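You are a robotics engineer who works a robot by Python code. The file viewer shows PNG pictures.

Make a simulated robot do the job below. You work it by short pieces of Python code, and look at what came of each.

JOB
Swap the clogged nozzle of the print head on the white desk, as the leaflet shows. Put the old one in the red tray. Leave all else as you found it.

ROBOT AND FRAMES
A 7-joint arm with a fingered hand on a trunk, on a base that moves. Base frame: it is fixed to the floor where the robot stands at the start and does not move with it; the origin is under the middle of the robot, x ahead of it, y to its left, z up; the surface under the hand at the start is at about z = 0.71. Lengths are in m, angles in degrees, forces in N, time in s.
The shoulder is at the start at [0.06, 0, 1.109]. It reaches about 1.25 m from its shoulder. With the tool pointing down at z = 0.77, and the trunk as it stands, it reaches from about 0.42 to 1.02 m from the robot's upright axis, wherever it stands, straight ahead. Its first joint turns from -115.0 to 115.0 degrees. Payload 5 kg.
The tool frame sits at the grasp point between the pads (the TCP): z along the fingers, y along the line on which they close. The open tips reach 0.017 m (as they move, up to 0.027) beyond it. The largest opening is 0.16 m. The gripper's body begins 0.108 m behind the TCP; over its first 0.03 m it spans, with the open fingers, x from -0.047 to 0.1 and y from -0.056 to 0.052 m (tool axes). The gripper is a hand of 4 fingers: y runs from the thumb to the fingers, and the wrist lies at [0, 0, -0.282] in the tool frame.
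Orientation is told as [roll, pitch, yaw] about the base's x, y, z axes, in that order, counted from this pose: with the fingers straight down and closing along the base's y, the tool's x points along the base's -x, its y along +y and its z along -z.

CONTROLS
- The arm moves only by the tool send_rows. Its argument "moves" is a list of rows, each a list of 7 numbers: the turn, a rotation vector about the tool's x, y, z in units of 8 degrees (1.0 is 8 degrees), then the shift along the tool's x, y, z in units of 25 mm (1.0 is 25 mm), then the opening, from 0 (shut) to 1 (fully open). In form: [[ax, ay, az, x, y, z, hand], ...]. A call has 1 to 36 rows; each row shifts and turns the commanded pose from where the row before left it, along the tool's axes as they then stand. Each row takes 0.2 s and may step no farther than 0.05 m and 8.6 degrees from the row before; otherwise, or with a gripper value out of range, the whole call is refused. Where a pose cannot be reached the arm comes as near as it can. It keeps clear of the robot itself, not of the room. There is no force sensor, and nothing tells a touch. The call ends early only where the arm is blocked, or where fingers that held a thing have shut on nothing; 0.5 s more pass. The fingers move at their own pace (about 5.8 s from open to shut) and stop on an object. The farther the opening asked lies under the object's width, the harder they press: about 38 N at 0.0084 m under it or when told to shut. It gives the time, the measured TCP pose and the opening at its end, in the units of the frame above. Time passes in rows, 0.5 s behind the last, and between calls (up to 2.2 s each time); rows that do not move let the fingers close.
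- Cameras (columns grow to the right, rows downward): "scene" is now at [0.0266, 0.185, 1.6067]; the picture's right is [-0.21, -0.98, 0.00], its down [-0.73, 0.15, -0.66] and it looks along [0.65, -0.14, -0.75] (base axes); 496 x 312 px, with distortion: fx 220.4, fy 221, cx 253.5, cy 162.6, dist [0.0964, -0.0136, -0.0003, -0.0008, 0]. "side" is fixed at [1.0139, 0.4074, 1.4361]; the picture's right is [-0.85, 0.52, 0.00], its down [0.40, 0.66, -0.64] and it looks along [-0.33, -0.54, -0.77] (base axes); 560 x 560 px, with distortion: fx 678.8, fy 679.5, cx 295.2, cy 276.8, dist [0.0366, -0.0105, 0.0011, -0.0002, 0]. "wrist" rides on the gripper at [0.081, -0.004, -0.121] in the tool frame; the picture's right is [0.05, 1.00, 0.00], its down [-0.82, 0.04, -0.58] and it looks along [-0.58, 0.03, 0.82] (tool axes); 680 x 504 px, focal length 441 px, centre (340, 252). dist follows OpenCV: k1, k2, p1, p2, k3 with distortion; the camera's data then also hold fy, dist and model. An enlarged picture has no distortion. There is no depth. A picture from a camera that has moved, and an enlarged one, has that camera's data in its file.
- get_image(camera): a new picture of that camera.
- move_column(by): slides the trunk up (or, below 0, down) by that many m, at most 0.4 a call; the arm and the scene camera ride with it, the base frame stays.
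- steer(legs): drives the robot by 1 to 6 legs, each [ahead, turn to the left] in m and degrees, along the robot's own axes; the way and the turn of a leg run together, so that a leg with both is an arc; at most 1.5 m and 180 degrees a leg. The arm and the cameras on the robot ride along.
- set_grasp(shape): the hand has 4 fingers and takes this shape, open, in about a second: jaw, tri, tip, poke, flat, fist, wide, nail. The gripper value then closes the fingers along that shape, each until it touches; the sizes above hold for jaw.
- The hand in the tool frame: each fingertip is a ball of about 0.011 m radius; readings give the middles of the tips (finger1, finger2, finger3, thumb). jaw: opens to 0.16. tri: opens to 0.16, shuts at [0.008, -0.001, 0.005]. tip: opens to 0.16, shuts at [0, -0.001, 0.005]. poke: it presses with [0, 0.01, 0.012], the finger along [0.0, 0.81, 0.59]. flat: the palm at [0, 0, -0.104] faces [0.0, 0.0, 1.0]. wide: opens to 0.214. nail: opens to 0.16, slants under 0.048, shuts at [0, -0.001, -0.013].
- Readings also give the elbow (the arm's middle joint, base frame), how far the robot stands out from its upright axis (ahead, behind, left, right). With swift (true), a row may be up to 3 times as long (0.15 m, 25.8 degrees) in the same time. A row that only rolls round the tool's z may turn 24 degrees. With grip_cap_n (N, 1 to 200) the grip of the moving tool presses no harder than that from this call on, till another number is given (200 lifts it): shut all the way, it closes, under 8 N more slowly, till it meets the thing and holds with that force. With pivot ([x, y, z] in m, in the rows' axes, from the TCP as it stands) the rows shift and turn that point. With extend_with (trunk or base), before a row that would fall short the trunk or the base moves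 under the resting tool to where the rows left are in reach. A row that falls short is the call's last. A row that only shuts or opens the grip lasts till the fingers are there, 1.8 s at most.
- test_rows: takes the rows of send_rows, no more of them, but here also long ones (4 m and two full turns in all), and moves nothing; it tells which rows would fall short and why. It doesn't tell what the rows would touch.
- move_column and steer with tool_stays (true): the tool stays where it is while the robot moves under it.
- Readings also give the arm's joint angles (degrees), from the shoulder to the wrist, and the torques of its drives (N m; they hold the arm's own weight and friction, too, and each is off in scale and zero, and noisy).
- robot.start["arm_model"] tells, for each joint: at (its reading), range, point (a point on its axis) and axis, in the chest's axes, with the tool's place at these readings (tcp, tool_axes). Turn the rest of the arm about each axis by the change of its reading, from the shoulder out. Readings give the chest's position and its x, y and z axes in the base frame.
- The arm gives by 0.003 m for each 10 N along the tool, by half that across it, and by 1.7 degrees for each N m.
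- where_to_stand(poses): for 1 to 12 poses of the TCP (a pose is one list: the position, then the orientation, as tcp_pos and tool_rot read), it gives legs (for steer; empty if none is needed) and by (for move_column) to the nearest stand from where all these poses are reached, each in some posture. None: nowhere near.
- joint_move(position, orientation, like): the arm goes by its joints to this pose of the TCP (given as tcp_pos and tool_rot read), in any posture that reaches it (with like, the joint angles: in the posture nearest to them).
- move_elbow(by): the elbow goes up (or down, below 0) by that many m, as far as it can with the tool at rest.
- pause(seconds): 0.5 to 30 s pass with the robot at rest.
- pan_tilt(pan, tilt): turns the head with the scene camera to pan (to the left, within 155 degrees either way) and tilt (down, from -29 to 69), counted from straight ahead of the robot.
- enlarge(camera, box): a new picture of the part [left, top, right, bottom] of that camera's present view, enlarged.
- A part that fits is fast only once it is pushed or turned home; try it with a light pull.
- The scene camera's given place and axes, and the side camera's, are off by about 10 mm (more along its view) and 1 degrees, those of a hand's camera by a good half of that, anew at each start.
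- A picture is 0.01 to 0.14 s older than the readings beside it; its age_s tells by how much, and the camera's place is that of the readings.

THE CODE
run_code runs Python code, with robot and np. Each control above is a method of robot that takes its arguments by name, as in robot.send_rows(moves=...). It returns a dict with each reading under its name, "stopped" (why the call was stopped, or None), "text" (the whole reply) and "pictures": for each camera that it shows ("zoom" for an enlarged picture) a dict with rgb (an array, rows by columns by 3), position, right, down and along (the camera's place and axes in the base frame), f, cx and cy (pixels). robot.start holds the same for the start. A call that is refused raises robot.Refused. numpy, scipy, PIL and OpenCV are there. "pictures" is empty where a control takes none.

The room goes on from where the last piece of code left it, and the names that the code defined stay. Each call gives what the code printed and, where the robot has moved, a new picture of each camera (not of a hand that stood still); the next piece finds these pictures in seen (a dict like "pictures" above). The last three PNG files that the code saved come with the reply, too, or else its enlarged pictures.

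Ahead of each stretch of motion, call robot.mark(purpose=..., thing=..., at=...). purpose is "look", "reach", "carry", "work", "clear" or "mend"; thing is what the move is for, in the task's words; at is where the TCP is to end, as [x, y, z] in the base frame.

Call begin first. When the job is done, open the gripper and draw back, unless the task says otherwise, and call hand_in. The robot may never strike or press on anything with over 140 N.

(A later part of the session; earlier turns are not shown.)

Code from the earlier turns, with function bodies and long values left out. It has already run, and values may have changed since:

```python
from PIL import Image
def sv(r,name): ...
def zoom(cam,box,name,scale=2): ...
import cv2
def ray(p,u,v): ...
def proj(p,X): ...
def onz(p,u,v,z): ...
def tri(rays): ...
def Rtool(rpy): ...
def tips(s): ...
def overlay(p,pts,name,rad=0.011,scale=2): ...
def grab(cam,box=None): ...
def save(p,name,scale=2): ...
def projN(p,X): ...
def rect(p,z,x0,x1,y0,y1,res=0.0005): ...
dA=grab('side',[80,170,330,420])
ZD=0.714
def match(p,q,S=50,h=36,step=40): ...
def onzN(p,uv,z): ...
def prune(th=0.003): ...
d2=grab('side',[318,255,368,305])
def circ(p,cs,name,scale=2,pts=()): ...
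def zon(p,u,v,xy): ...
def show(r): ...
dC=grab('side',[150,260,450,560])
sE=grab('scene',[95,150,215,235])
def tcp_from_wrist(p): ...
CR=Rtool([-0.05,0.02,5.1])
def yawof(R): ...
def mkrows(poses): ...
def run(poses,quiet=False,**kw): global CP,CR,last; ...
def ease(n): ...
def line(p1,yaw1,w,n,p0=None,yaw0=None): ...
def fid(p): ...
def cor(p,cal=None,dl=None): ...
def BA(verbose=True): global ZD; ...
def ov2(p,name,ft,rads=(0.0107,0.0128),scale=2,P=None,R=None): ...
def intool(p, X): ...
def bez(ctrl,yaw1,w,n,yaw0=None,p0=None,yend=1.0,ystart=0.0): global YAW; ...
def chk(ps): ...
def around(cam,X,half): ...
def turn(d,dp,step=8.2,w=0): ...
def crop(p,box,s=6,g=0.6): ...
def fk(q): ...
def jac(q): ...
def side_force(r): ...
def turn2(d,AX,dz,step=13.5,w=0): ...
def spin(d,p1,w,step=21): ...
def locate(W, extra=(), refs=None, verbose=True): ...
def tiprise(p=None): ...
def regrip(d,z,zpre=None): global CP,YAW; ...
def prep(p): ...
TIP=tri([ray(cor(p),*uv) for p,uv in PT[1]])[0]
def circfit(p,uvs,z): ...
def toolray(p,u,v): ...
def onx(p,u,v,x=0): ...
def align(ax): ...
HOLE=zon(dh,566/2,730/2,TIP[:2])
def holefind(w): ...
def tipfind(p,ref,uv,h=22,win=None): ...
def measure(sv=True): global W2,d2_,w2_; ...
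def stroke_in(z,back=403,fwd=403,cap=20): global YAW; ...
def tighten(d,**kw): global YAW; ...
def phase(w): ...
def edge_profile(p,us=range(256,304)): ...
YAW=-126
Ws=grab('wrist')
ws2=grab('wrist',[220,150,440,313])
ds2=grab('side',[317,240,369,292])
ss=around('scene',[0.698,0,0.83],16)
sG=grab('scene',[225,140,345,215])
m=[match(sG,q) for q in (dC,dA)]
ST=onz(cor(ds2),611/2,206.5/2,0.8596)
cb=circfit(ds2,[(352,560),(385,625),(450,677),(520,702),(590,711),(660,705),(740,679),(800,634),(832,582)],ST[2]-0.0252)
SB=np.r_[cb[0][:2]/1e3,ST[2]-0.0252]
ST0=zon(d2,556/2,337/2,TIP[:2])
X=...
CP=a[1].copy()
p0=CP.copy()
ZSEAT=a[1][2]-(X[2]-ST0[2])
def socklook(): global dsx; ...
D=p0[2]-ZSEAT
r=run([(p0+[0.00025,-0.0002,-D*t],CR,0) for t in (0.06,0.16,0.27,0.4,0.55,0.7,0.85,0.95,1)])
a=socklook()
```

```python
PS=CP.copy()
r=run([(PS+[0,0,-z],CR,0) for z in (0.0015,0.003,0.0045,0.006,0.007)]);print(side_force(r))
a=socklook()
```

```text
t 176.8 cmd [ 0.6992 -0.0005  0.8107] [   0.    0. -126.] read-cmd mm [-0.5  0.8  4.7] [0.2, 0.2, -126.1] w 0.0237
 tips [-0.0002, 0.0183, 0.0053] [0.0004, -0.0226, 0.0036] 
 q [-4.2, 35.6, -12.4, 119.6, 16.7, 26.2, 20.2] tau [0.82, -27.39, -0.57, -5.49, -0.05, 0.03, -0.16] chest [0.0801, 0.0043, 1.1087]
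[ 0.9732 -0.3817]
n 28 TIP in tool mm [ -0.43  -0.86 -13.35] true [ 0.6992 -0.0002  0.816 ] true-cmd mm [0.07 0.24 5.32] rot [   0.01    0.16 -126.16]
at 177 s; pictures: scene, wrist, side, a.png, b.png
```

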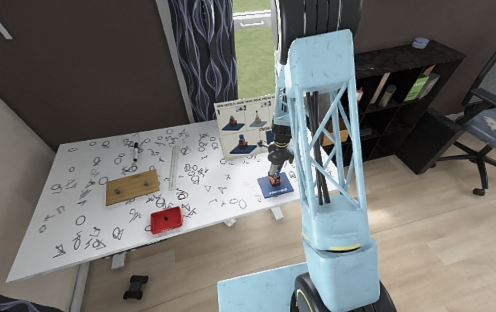

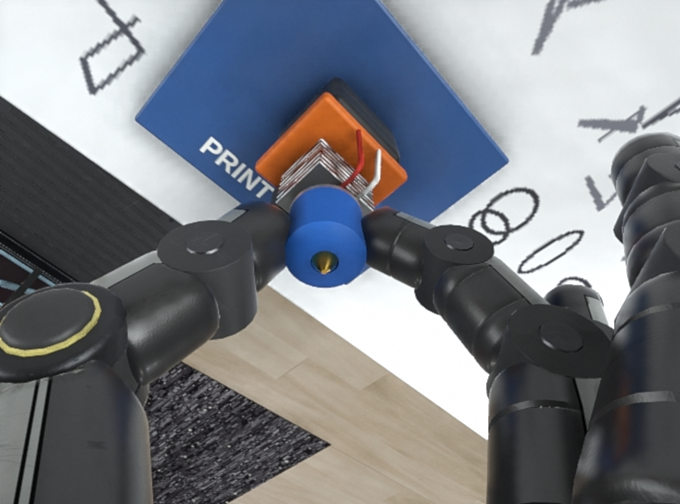

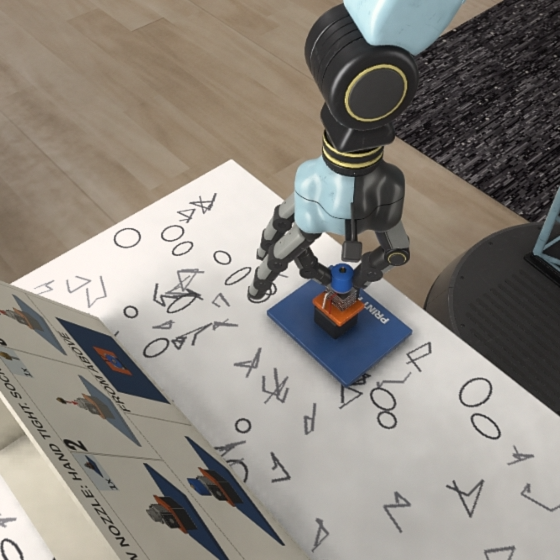

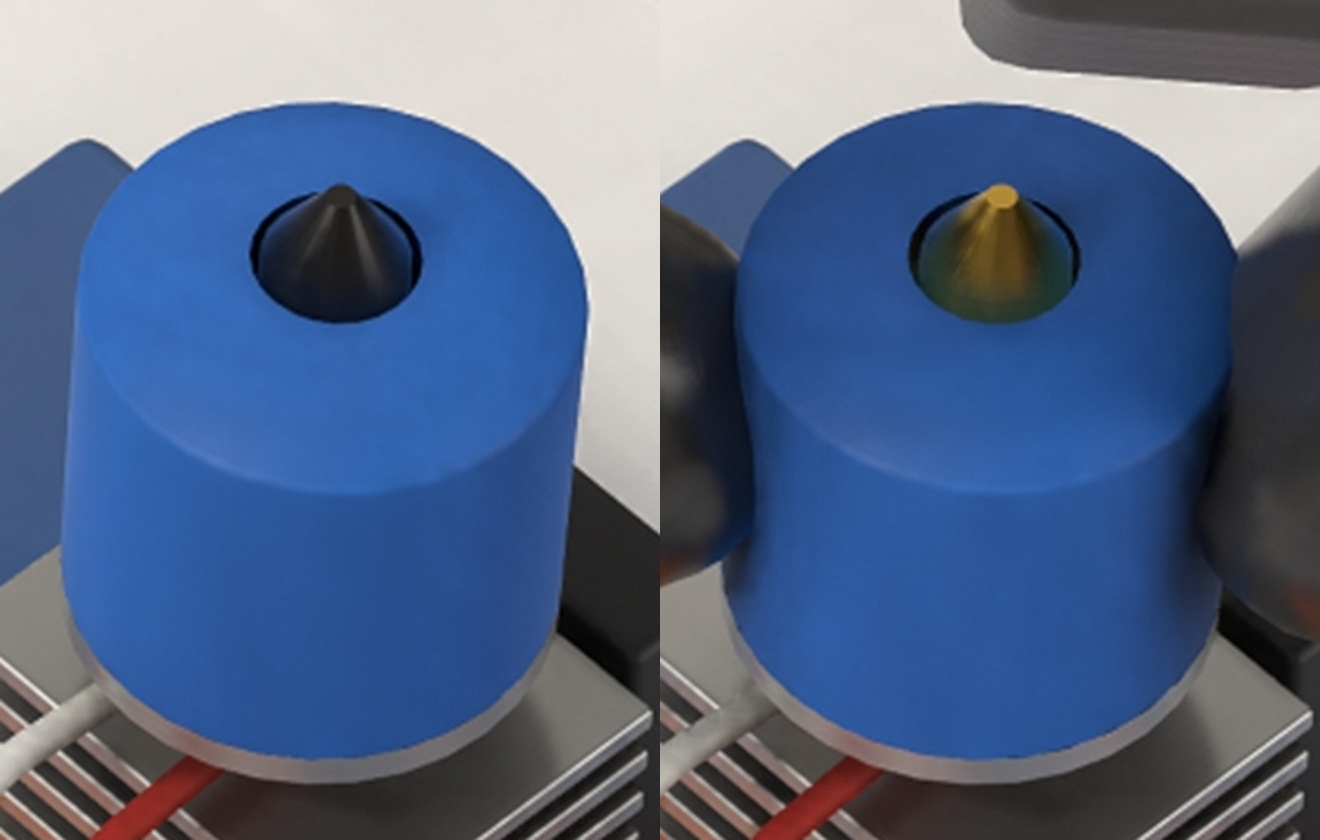

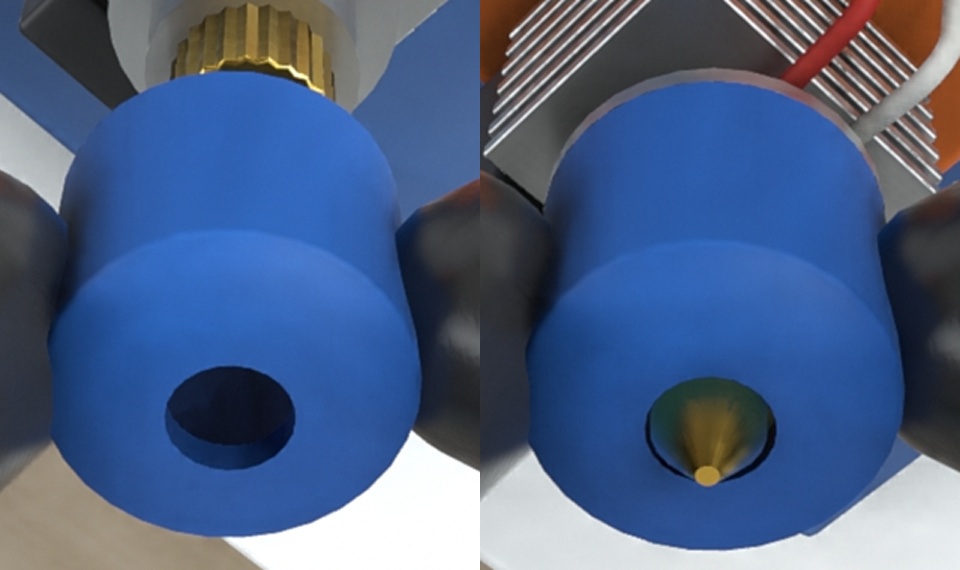

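```python
robot.mark(purpose='work',thing='sock: check it with a light pull',at=(PS+[0,0,0.0007]).tolist())
r=run([(PS+[0,0,z],CR,0) for z in (-0.0045,-0.002,-0.0003,0.0007)]);print(side_force(r))
a=socklook()
```

```text
t 177.7 cmd [ 0.6992 -0.0005  0.8184] [   0.    0. -126.] read-cmd mm [ 1.  -0.7 -0.5] [0.1, 0.1, -126.1] w 0.0233
 tips [-0.0002, 0.0183, 0.0053] [0.0004, -0.0226, 0.0036] 
 q [-4.3, 35.4, -12.6, 119.6, 16.5, 26.4, 20.3] tau [2.53, -37.33, -2.84, -8.22, -0.18, 0.55, -0.28] chest [0.0812, 0.0039, 1.1086]
[-1.2098 -1.5164]
n 22 TIP in tool mm [ -0.17  -0.87 -12.1 ] true [ 0.6991 -0.0005  0.8173] true-cmd mm [-0.07  0.02 -1.13] rot [   0.02    0.16 -126.14]
at 178 s; pictures: scene, wrist, side, a.png, b.png
```

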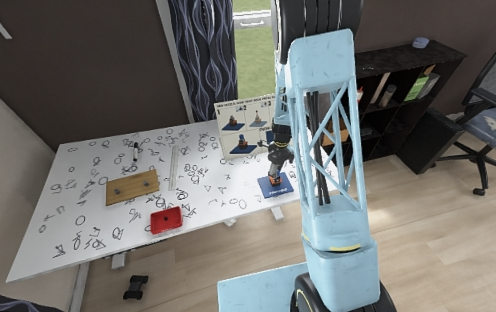

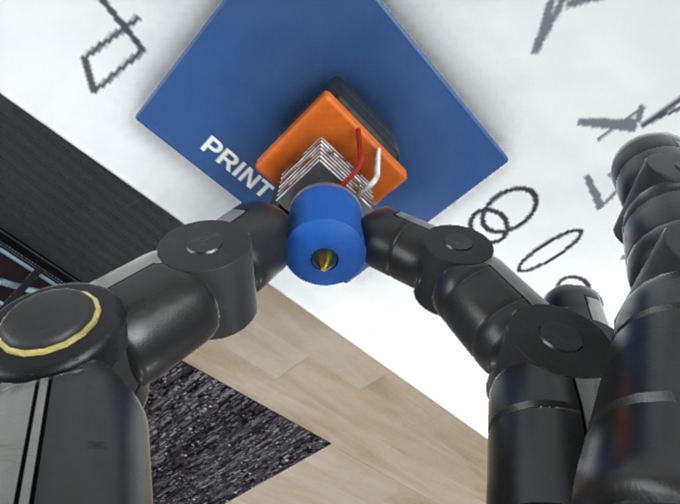

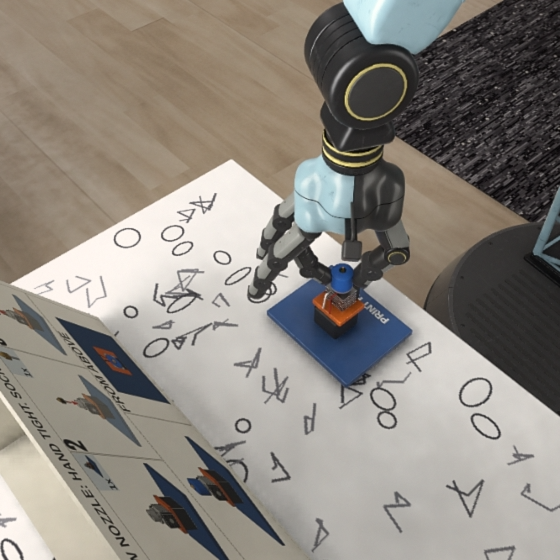

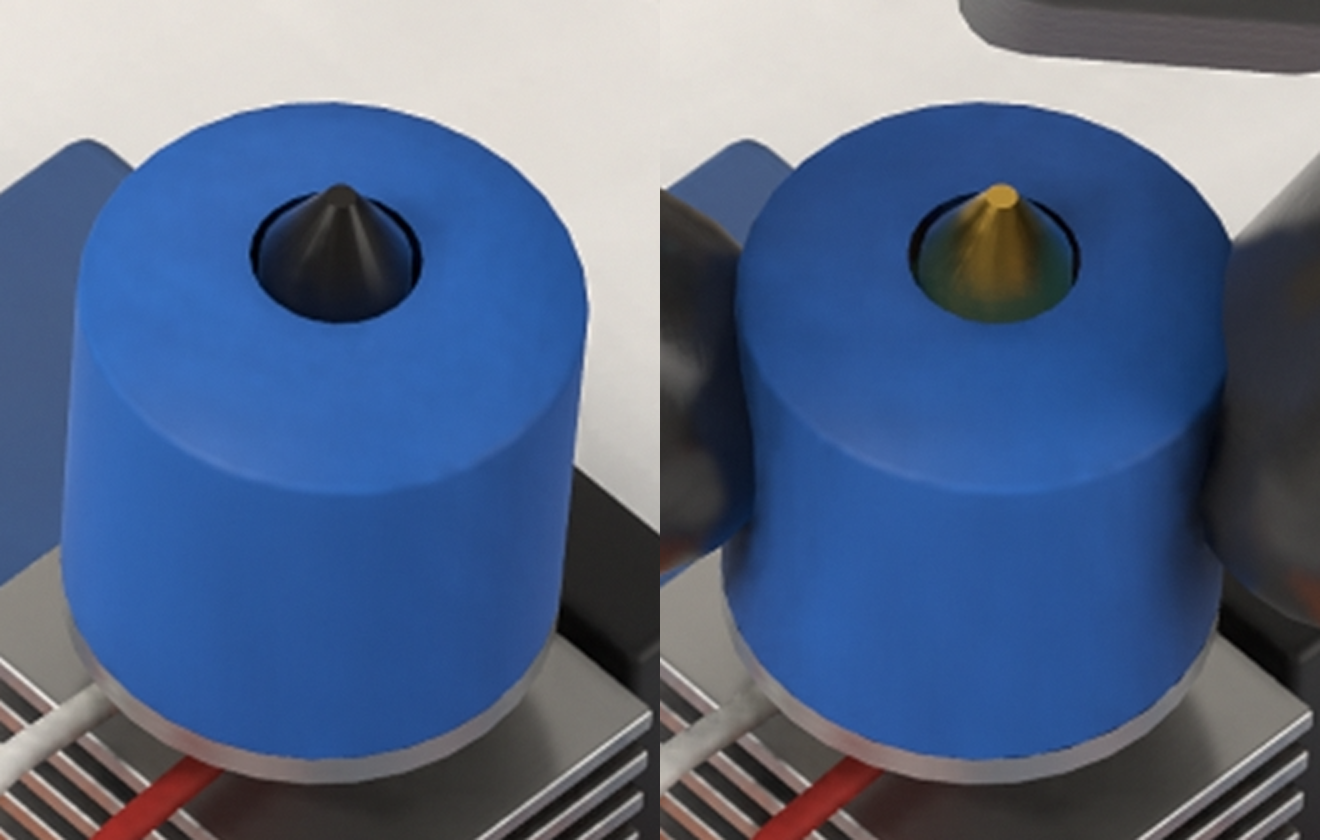

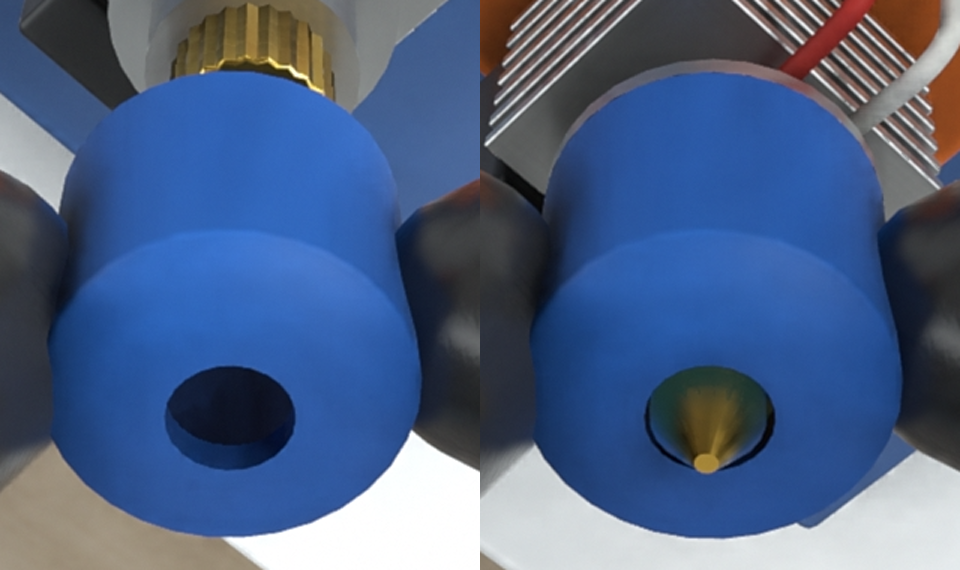

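```python
END=np.array([0.66,0.0,0.97])
robot.mark(purpose='clear',thing='sock and print head',at=END.tolist())
pn=PS+[0,0,-0.0005]
ps=[(pn,CR,0),(pn,CR,0.05)]+bez([pn+[0,0,0.1],END],YAW,lambda i:0.06 if i<3 else 0.11,10,p0=pn)
r=run(ps)
df=grab('side',[318,255,368,305])
Image.fromarray(np.hstack([crop(d2,(110,40,440,460),2,1),crop(df,(110,40,440,460),2,1)])).save('a.png')
sf=grab('scene',[95,130,215,235]);save(sf,'b.png',2)
sf2=grab('scene',[95,150,215,235]);dA2=grab('side',[150,260,450,560])
Image.fromarray(np.vstack([np.hstack([sE['rgb'],sf2['rgb']]),np.hstack([cv2.resize(p['rgb'],(496,496)) for p in (dC,dA2)])])).save('c.png')
```

```text
t 181.5 cmd [0.66 0.   0.97] [   0.    0. -126.] read-cmd mm [0.7 0.1 0.3] [0.0, 0.2, -125.9] w 0.1079
 tips [-0.0002, 0.0647, 0.0061] [-0.0003, -0.0672, 0.0036] 
 q [-10.1, 17.8, -18.6, 122.6, 8.8, 40.7, 26.8] tau [0.15, -26.3, -0.72, -11.78, -0.13, 0.22, -0.13] chest [0.0809, 0.0038, 1.1087]
at 182 s; pictures: scene, wrist, side, a.png, b.png, c.png
```

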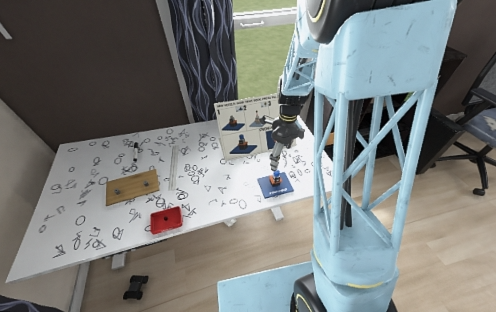

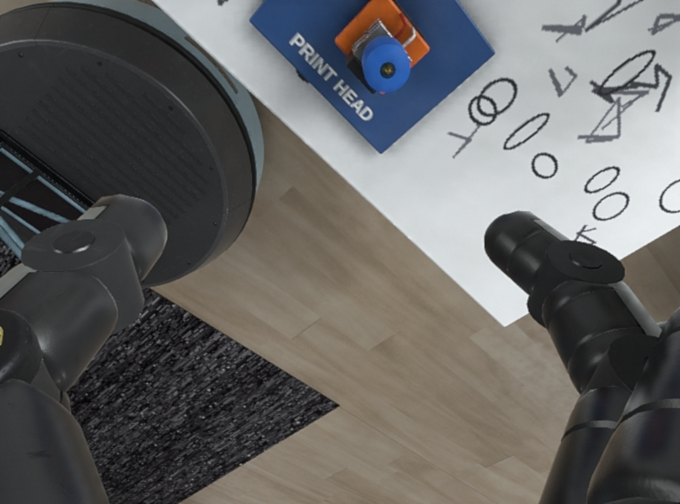

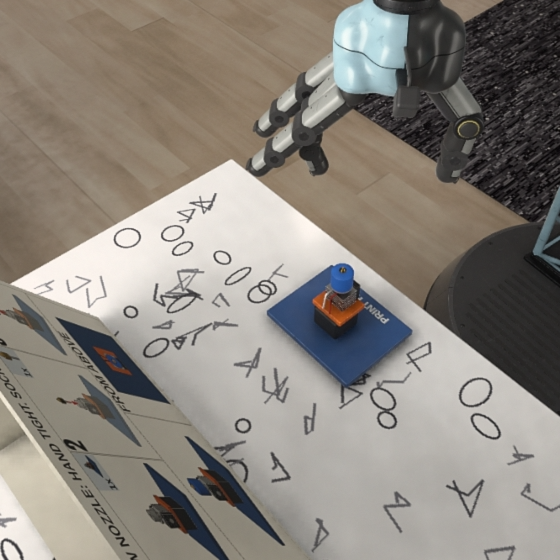

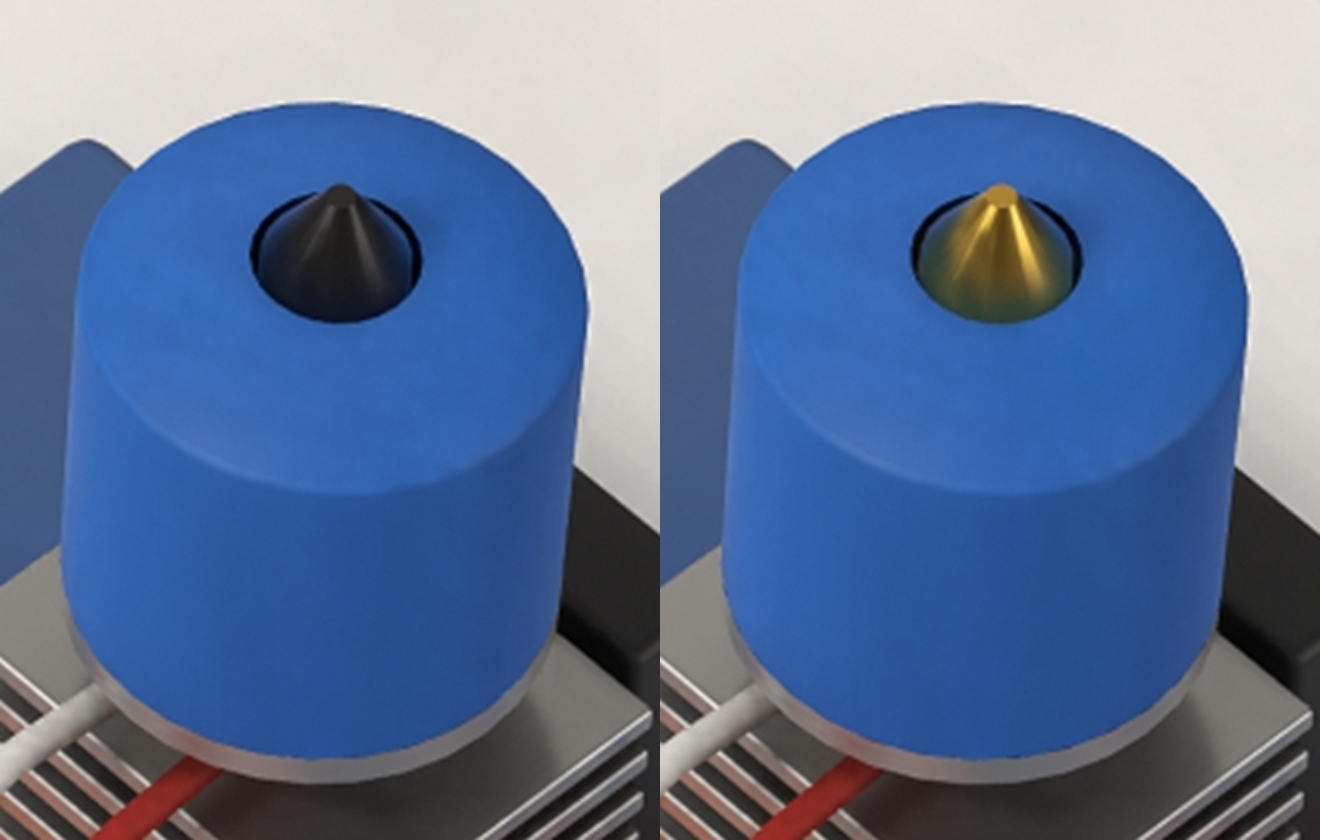

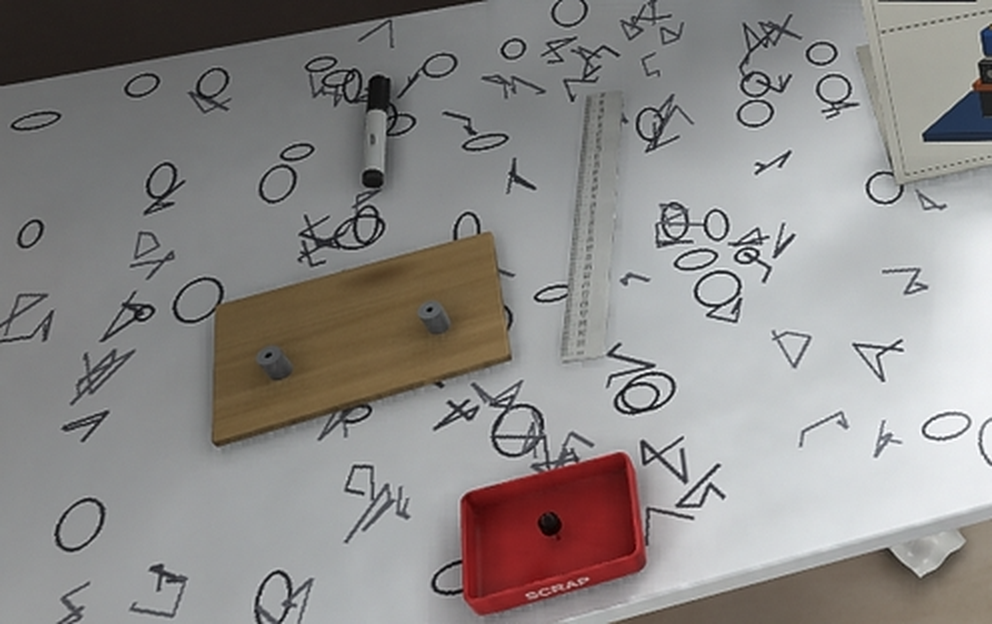

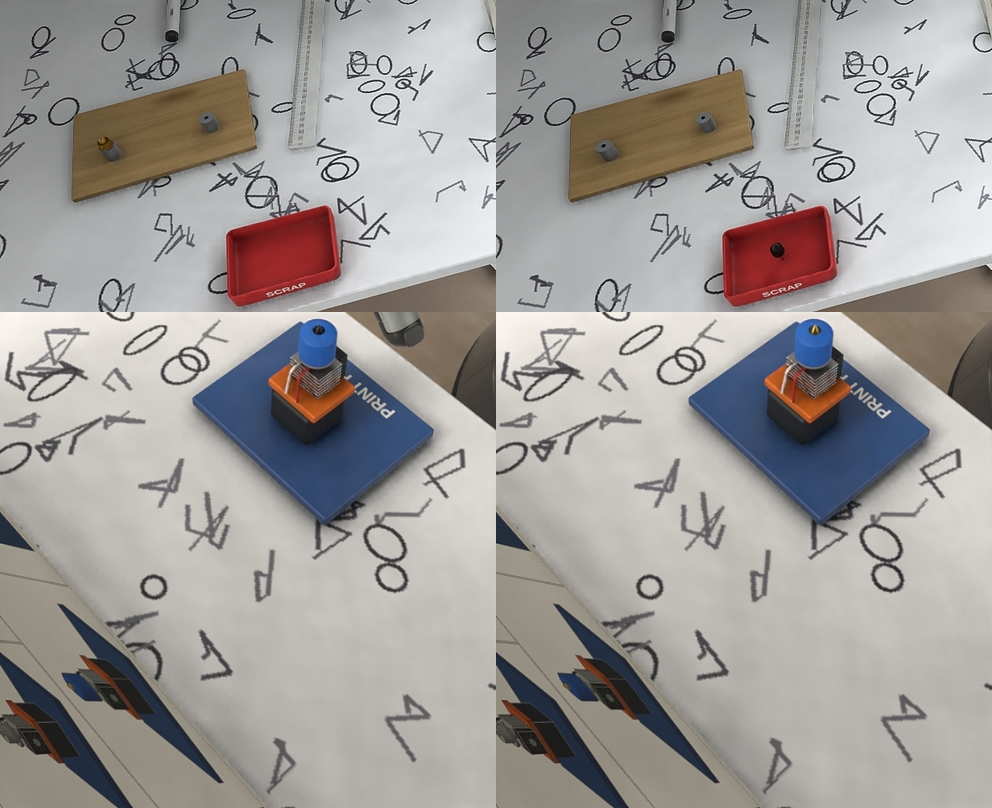

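Request:
hand_in()

```text
Handed in.
```

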